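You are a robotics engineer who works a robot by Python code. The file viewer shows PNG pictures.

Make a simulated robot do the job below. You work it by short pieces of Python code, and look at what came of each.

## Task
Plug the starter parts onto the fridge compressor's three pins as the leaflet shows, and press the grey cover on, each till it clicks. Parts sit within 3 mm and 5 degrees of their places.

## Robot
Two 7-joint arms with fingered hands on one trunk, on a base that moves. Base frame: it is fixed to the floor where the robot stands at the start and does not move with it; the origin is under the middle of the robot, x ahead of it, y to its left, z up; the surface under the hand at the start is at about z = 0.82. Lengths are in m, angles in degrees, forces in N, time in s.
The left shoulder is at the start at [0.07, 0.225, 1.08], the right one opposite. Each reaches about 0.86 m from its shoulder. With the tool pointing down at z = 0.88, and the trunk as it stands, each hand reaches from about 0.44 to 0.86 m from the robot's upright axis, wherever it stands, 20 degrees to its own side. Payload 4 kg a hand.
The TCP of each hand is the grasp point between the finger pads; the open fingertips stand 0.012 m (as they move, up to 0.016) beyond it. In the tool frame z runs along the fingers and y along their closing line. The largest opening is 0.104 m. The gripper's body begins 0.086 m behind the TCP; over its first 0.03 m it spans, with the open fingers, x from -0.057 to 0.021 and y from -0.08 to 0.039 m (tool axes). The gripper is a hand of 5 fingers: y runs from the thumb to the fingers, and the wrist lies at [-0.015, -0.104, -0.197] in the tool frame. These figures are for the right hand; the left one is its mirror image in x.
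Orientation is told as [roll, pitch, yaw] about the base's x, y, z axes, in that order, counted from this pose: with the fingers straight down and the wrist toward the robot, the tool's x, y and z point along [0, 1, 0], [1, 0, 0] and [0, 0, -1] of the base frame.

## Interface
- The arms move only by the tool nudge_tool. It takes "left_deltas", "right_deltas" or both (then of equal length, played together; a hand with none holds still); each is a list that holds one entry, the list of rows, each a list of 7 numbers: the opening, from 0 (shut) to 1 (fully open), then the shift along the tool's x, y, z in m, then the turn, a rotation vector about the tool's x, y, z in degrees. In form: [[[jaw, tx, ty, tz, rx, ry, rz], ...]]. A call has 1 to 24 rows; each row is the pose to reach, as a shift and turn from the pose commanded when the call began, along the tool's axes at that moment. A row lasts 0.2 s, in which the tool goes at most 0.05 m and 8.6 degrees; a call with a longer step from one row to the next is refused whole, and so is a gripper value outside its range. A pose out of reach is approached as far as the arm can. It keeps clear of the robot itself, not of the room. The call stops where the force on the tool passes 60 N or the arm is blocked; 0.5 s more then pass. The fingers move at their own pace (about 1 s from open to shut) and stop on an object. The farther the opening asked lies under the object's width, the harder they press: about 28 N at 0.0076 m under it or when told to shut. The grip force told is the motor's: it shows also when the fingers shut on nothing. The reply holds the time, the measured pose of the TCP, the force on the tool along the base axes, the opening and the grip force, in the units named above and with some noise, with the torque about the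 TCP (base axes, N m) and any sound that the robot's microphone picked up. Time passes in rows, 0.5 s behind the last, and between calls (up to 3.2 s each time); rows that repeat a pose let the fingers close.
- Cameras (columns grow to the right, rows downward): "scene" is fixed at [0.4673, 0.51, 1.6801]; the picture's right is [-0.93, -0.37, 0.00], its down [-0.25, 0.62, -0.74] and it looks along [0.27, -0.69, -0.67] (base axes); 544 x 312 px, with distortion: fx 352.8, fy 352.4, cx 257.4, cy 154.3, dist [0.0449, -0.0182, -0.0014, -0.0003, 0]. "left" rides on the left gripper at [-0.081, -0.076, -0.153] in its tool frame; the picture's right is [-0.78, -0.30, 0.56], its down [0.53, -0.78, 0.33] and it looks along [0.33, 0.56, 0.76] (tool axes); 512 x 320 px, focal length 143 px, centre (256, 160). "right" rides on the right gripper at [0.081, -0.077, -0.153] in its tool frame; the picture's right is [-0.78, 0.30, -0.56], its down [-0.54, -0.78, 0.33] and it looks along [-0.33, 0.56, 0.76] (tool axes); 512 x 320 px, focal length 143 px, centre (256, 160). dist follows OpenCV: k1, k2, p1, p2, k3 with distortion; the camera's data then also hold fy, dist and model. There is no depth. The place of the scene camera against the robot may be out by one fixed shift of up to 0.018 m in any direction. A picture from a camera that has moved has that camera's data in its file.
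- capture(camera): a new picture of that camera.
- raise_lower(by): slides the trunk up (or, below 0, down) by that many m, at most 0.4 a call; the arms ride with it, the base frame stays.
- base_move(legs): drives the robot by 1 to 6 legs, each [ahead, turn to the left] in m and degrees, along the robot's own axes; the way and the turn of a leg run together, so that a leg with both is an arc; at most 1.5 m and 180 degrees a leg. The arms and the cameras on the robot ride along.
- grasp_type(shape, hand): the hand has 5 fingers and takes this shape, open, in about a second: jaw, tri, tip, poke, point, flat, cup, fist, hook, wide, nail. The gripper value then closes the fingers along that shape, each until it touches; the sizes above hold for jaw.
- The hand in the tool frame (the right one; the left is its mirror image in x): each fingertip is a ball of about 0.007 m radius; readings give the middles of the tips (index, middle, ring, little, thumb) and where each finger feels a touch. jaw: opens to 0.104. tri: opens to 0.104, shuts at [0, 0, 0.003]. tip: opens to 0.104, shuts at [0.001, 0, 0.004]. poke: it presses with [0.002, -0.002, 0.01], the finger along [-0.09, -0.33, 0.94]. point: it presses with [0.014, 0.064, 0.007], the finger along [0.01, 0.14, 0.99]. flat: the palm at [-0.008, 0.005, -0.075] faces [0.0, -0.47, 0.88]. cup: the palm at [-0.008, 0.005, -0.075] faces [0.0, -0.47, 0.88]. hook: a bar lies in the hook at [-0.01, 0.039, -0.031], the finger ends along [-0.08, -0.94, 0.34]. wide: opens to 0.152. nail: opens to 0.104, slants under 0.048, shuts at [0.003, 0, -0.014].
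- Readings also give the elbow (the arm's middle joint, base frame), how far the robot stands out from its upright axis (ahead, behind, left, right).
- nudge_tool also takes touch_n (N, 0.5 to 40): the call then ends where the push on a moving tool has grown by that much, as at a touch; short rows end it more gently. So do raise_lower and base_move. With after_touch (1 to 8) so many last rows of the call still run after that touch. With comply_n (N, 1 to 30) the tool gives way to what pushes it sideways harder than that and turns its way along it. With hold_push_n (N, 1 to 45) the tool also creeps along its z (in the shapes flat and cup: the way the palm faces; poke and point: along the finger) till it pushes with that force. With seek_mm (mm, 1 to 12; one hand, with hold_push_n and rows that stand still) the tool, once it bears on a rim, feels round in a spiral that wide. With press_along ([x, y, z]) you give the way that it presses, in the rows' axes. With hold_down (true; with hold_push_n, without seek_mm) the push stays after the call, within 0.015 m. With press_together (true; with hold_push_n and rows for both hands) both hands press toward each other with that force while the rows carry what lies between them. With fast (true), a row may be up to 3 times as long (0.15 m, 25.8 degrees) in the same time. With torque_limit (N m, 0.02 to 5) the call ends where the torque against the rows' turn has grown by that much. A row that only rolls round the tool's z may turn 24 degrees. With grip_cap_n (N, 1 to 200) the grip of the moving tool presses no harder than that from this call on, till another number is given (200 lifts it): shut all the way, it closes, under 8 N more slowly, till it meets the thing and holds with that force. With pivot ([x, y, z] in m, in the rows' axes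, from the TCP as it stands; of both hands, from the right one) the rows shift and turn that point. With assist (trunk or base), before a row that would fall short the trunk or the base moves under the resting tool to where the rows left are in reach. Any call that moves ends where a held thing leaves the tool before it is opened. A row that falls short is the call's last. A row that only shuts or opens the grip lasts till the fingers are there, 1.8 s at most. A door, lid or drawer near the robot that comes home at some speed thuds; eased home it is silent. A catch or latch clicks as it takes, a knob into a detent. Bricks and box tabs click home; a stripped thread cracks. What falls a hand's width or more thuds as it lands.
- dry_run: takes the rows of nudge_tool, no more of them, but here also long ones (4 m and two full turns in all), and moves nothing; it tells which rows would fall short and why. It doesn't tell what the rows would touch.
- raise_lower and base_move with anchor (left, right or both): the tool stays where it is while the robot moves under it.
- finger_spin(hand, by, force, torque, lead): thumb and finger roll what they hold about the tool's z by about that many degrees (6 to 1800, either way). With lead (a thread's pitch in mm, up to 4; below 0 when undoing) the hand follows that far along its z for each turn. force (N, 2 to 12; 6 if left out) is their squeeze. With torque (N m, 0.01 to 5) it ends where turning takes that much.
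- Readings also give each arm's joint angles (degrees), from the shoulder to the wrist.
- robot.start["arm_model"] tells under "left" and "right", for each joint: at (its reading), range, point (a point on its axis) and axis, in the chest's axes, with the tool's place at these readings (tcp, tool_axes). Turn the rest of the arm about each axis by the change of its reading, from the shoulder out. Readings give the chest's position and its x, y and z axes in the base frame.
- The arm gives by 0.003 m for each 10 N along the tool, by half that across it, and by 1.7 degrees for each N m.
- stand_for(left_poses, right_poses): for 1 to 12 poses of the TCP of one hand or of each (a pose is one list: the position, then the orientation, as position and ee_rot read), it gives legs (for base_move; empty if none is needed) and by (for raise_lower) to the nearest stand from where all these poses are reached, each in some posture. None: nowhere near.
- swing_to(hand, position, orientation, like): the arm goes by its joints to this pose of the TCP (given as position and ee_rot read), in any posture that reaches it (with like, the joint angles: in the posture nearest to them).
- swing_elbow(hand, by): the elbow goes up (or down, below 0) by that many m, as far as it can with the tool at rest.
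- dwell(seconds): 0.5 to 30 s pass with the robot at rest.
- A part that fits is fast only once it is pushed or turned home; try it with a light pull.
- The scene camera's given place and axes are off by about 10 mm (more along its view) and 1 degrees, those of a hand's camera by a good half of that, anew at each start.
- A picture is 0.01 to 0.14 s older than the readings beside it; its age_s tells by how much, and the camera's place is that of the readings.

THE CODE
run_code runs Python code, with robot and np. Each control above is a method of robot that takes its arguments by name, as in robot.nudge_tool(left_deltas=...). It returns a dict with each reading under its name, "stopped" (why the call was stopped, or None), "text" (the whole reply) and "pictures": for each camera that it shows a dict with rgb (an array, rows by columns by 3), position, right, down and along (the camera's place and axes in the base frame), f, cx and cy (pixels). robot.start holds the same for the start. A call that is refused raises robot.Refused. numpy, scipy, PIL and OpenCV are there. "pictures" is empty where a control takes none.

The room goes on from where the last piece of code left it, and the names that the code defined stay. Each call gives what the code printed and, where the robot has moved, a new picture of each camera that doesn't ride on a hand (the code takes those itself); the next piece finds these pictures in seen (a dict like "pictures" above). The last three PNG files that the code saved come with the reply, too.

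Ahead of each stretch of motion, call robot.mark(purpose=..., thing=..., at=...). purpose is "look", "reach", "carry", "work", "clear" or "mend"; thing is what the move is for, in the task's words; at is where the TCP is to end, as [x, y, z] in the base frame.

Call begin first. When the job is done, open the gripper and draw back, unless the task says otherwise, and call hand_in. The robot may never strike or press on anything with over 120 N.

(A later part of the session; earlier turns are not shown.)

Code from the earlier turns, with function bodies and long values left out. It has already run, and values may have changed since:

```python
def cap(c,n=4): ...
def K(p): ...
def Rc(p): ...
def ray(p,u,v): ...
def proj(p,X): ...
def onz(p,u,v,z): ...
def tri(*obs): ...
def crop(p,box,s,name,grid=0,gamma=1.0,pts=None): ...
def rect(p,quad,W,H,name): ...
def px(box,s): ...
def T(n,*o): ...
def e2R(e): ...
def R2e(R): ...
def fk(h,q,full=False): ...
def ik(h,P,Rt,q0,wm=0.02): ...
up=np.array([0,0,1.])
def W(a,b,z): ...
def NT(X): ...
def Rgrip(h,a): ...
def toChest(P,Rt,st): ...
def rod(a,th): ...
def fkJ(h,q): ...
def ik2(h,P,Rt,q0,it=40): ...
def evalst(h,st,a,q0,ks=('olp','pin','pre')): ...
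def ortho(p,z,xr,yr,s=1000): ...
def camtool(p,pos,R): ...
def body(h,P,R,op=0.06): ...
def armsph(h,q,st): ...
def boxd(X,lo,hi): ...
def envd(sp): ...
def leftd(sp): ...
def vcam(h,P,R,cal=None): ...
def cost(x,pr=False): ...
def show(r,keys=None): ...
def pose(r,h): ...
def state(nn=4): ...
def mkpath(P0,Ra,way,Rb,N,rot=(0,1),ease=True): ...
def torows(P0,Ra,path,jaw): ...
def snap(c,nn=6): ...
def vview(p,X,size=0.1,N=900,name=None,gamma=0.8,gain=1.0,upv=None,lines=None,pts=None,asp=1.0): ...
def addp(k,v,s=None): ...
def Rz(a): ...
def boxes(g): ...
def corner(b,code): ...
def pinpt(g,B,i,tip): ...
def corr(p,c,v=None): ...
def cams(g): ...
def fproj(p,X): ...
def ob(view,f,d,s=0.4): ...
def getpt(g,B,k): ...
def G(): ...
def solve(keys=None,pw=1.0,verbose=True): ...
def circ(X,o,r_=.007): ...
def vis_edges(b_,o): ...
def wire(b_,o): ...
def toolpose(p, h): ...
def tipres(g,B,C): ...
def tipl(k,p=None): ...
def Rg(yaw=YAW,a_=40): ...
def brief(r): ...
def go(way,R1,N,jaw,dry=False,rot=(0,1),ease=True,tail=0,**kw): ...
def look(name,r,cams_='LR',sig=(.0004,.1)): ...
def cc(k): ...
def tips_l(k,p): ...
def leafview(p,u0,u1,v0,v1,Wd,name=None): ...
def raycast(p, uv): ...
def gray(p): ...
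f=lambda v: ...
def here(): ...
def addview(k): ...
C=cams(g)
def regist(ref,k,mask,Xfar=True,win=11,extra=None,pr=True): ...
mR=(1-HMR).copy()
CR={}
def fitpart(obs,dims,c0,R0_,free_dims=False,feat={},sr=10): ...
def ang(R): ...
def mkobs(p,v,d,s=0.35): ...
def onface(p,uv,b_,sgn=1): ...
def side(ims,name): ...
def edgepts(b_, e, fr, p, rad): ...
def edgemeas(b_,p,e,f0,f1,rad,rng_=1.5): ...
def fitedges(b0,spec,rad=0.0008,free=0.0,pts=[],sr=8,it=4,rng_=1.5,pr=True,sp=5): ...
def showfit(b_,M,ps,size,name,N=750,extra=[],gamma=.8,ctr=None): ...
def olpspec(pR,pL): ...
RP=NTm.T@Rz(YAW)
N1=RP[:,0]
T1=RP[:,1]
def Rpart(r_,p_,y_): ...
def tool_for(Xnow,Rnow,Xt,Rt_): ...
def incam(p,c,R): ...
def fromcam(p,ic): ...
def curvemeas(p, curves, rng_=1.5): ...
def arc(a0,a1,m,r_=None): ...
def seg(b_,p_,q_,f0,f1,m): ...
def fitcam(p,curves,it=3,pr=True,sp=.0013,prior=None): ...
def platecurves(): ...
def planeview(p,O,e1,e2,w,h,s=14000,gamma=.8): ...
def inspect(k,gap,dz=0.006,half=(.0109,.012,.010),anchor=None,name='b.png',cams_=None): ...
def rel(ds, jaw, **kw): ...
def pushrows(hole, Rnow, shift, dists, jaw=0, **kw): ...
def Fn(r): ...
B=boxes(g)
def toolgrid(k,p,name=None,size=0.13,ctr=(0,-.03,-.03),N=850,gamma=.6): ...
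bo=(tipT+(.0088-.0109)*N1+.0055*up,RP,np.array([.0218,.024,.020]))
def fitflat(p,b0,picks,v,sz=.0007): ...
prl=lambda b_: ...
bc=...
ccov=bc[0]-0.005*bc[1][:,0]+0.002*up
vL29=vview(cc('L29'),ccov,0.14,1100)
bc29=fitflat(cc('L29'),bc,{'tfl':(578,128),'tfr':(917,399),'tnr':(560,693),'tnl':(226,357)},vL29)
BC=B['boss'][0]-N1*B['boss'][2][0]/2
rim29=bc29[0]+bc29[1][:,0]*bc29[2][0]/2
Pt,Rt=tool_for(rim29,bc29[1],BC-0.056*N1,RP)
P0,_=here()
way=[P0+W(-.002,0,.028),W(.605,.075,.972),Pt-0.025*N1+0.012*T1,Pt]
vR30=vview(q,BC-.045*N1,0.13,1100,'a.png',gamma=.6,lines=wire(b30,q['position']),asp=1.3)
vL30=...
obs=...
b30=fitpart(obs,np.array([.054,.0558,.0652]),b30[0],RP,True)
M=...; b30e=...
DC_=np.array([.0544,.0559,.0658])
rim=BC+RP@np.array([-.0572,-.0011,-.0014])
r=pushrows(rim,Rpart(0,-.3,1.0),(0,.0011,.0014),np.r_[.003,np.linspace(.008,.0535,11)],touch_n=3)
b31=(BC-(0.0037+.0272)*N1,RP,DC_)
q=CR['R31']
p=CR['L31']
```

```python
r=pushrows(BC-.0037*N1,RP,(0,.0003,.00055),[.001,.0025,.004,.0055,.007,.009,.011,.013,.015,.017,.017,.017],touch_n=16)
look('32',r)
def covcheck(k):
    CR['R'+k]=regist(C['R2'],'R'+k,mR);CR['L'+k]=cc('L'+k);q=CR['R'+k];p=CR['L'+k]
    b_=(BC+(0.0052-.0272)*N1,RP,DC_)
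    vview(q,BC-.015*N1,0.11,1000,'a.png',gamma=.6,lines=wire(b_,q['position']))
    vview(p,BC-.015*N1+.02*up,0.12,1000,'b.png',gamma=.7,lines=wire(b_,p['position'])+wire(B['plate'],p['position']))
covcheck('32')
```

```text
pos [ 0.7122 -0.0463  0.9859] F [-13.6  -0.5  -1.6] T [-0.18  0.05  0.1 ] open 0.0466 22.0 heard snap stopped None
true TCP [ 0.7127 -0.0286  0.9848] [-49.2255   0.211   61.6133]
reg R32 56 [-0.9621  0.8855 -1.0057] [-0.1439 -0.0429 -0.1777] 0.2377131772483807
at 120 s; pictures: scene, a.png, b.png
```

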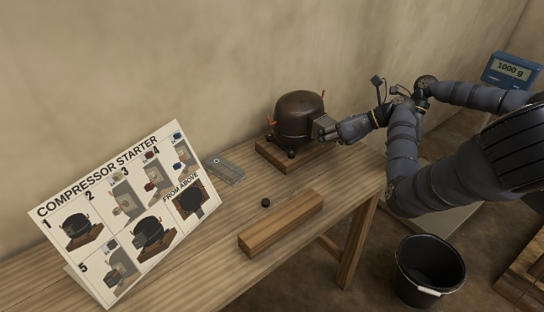

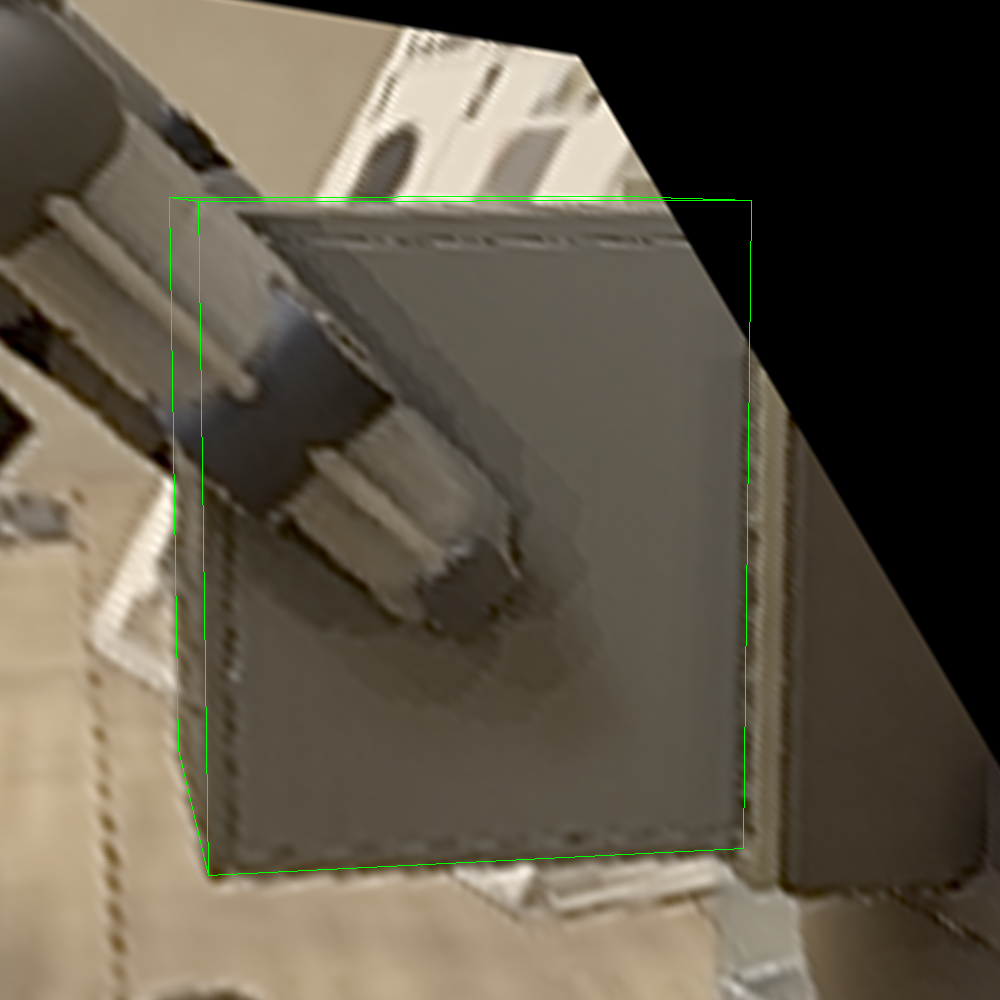

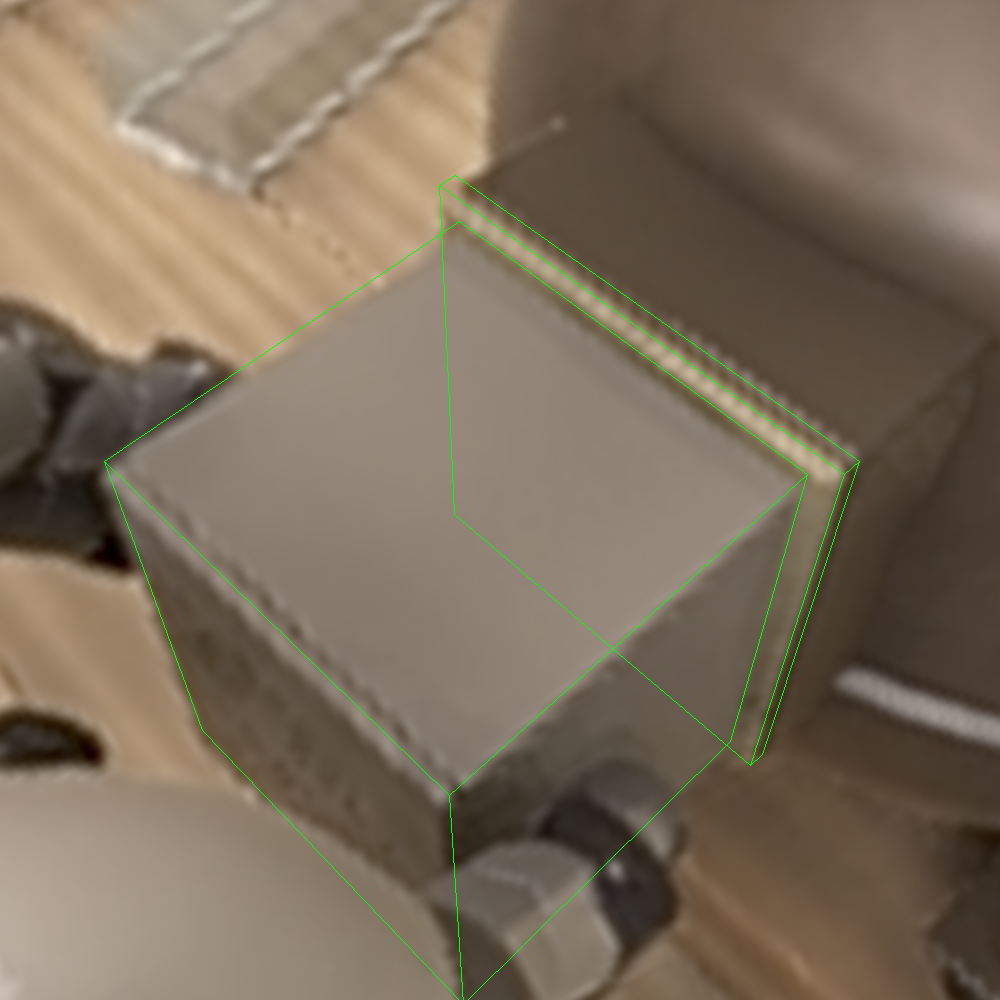

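```python
r=rel([(-.003,0,-.0003),(-.006,-.0001,-.0006)]+[(-.0083,-.0002,-.0009)]*3,0)
F=Fn(r);d=np.clip((1.8-F[0])/2.0,0,2.6)*1e-3;print(d)
if d>0.0003 and r.get('heard') is None:
    s_=(-d,np.clip(F[1],-2,2)*0.3e-3,np.clip(F[2],-2,2)*0.3e-3);r=rel([s_]*4,0)
look('33',r);covcheck('33')
```

```text
pos [ 0.7124 -0.0472  0.9848] F [-2.2  0.2 -0.4] T [-0.01  0.02 -0.05] open 0.0465 22.1 heard None stopped None
0.0019829760061496546
pos [ 0.7119 -0.0473  0.9845] F [ 0.9  0.4 -0.8] T [ 0.01 -0.02 -0.12] open 0.0465 22.5 heard None stopped None
true TCP [ 0.7117 -0.0282  0.9834] [-49.6791  -0.0256  61.3035]
reg R33 60 [-0.0005 -0.5533 -0.259 ] [ 0.0674  0.1475 -0.0753] 0.08282353929672581
at 122 s; pictures: scene, a.png, b.png
```

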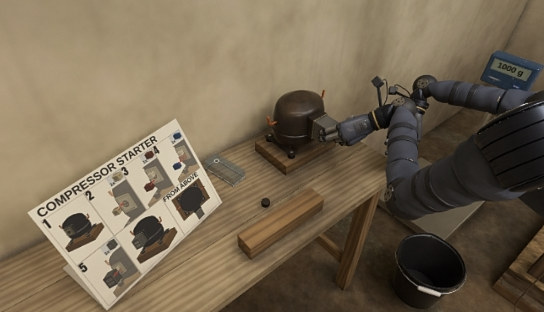

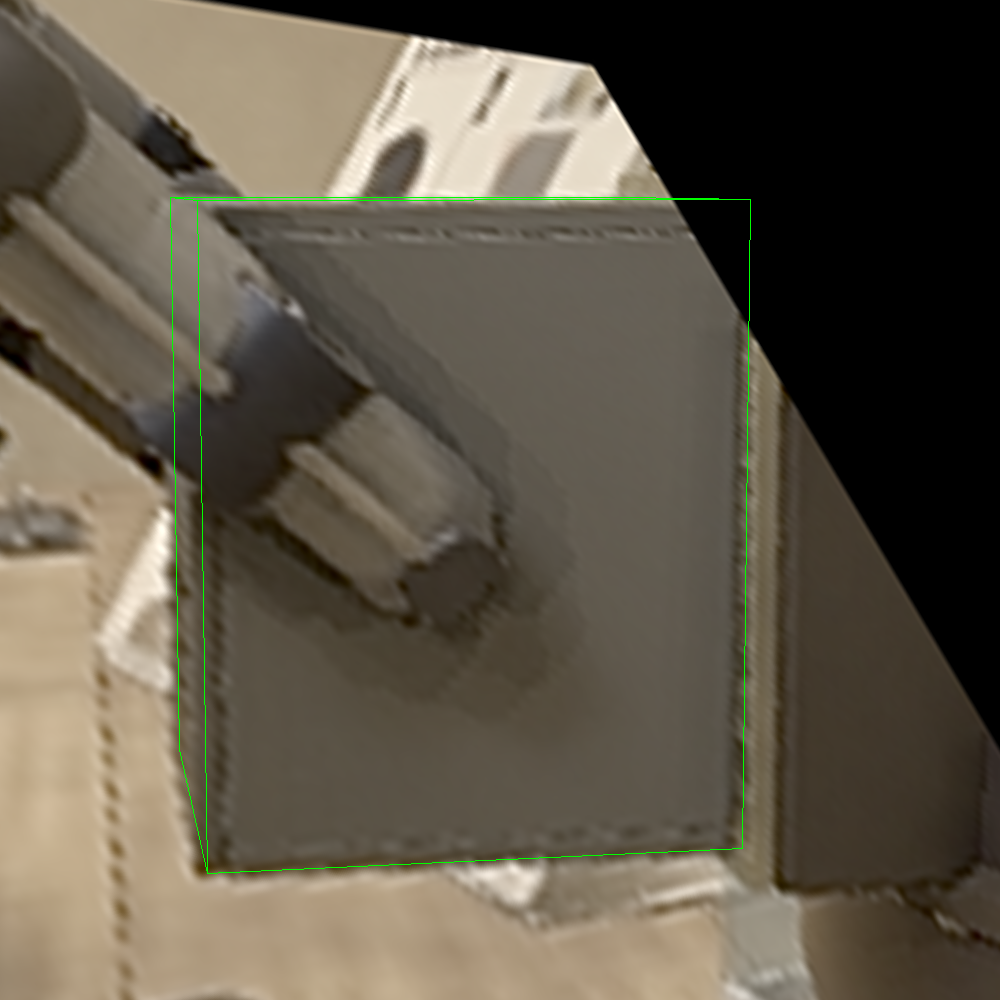

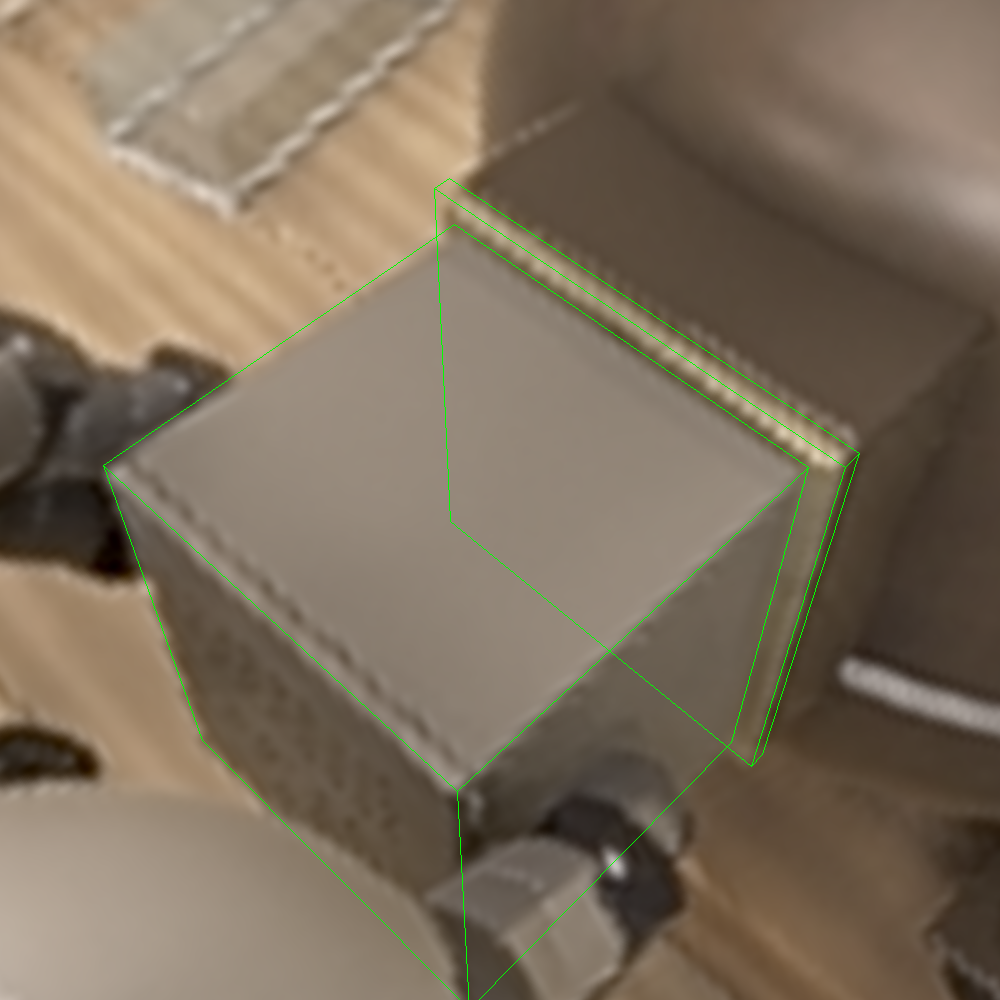

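```python
r=rel([(-.0008,0,-.0002)]*4,0)
if r.get('heard') is None and Fn(r)[0]>1.0:
    P0,Ra=here();Pe=P0-0.11*N1+0.045*up+0.03*T1
    robot.mark(purpose='clear',thing='grey cover',at=list(Pe))
    r=rel([(.0012,0,0)]*3,[.5,.62,.78])
    if r.get('heard') is None:
        P0,Ra=here();pth=mkpath(P0,Ra,[P0-0.045*N1+0.012*up,Pe],Ra,9)
        r=robot.nudge_tool(left_deltas=torows(P0,Ra,pth,np.linspace(.82,1,9)),right_deltas=[[[float(j),0,0,0,0,0,0] for j in np.linspace(.38,1,9)]]);show(r)
look('34',r);covcheck('34')
S9=snap('scene');crop(S9,(180,60,420,280),5,'c.png',gamma=.8)
```

```text
pos [ 0.7116 -0.0467  0.9845] F [ 3.4 -0.6  0. ] T [ 0.1   0.01 -0.09] open 0.0462 22.0 heard None stopped None
pos [ 0.7116 -0.0471  0.9848] F [ 0.4 -0.1 -0.2] T [ 0.01 -0.   -0.03] open 0.0821 0.1 heard None stopped None
clock: 126.8
left_position: [0.5163, -0.3048, 1.0302]
left_ee_rot: [-49.5, -0.1, 61.4]
left_wrist_force: [0.0, -0.1, 0.2]
left_torque: [-0.03, 0.03, -0.03]
left_opening: 0.0957
left_grasp_force: 0.0
left_shape: tri
left_fingertips: [[-0.0085, 0.0588, 0.0026], [0.008, 0.0584, 0.0041], [0.0251, -0.0059, -0.0552], [0.0358, -0.0082, -0.0622], [-0.0006, -0.0601, 0.0023]]
left_joint angles: [10.2, -1.2, -35.4, 105.3, -59.1, -112.0, 136.9]
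left_elbow: [0.3025, -0.0332, 1.0371]
right_position: [0.4103, -0.4396, 0.9309]
right_ee_rot: [-44.9, 69.1, -161.7]
right_wrist_force: [0.4, -0.1, -0.3]
right_torque: [-0.01, 0.02, 0.0]
right_opening: 0.0974
right_grasp_force: 0.0
right_shape: jaw
right_fingertips: [[0.0055, 0.058, 0.0031], [-0.0115, 0.0594, 0.0044], [-0.0269, 0.0603, 0.0002], [-0.0431, 0.0558, -0.0183], [-0.0002, -0.0606, 0.0012]]
right_joint angles: [47.4, 7.7, -48.2, 46.2, -102.6, 90.1, -81.4]
right_elbow: [0.0759, -0.4701, 1.1448]
left joints allow a turn about the tool's z of: [360.0, -20.0]
right joints allow a turn about the tool's z of: [20.0, -80.0]
trunk travel left (down, up): [-0.854, 0.086]
robot x, y, heading: [0.0575, -0.0564, -48.6]
stands out: [0.655, 0.27, 0.308, 0.335]
chest position: [0.051, -0.0594, 1.3582]
chest axes: [[0.664, -0.7478, 0.0], [0.7478, 0.664, 0.0001], [-0.0001, -0.0001, 1.0]]
stopped: None
true TCP [ 0.6003 -0.0016  1.0309] [-49.5788  -0.0513  61.4282]
reg R34 73 [ 0.458  -0.225   0.0962] [ 0.041   0.0575 -0.0924] 0.05514992797645846
at 140 s; pictures: scene, a.png, b.png, c.png
```

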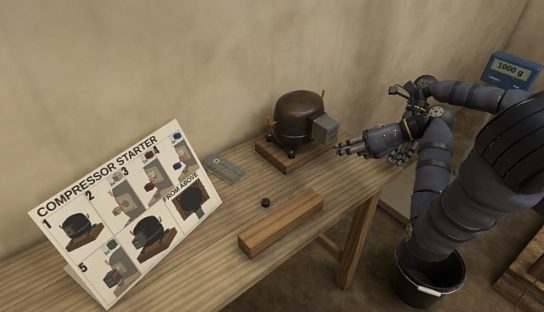

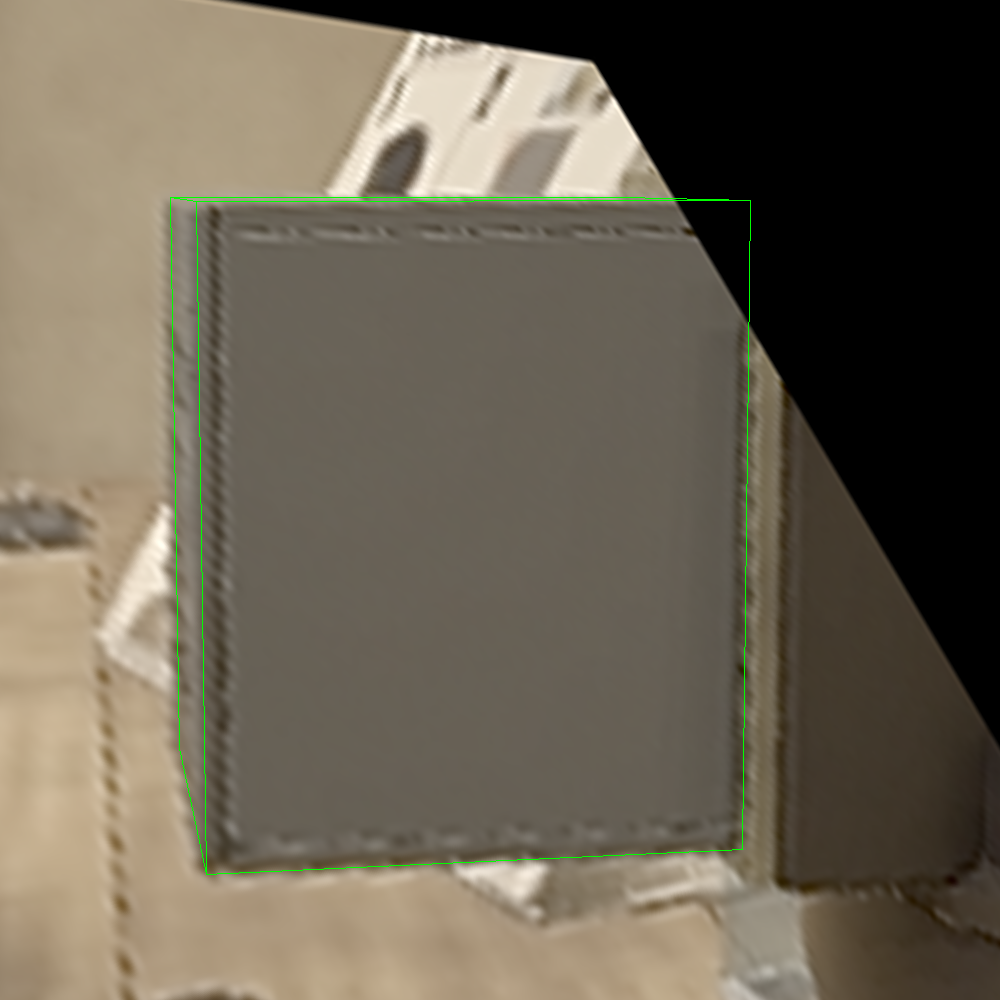

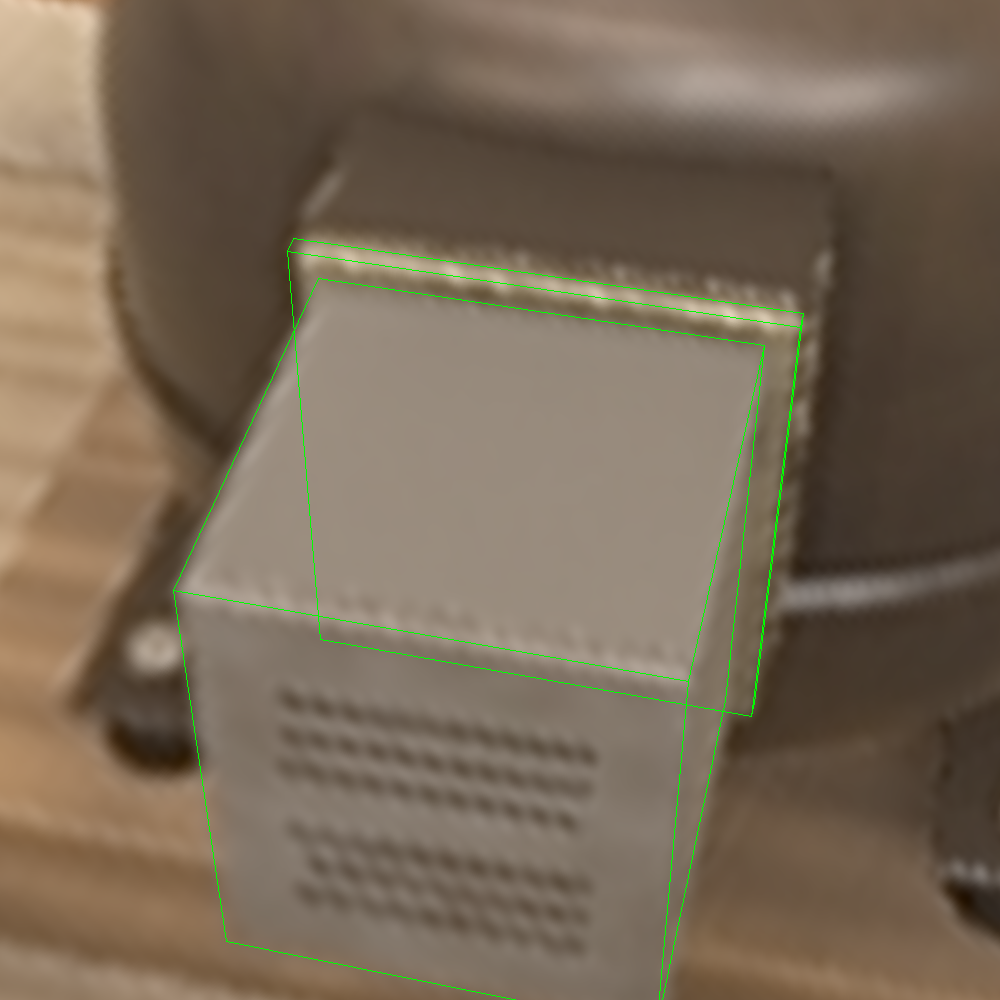

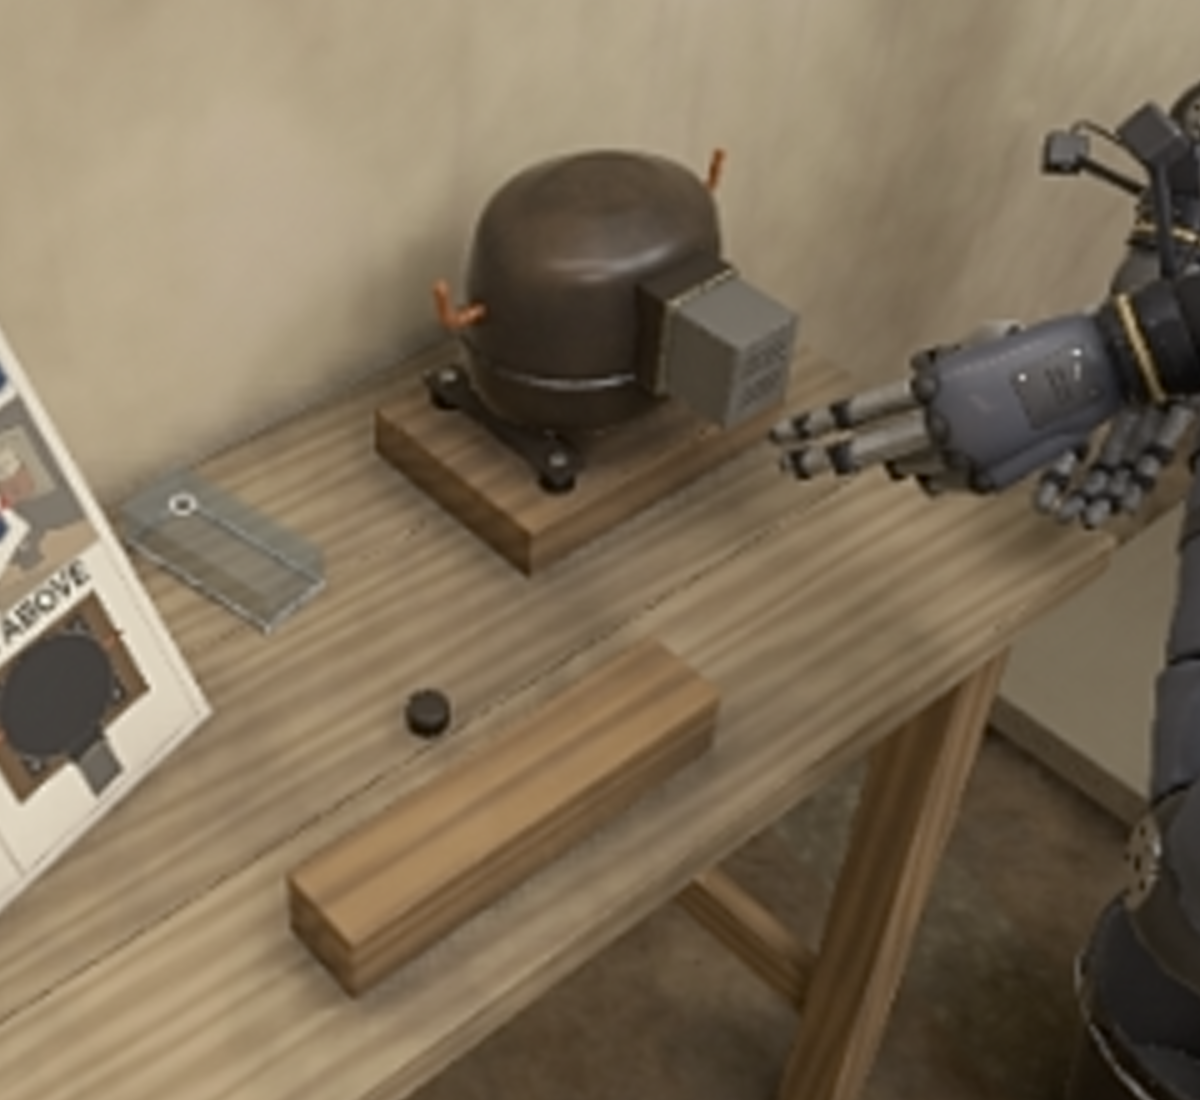

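Request:
hand_in()

```text
Handed in.
```

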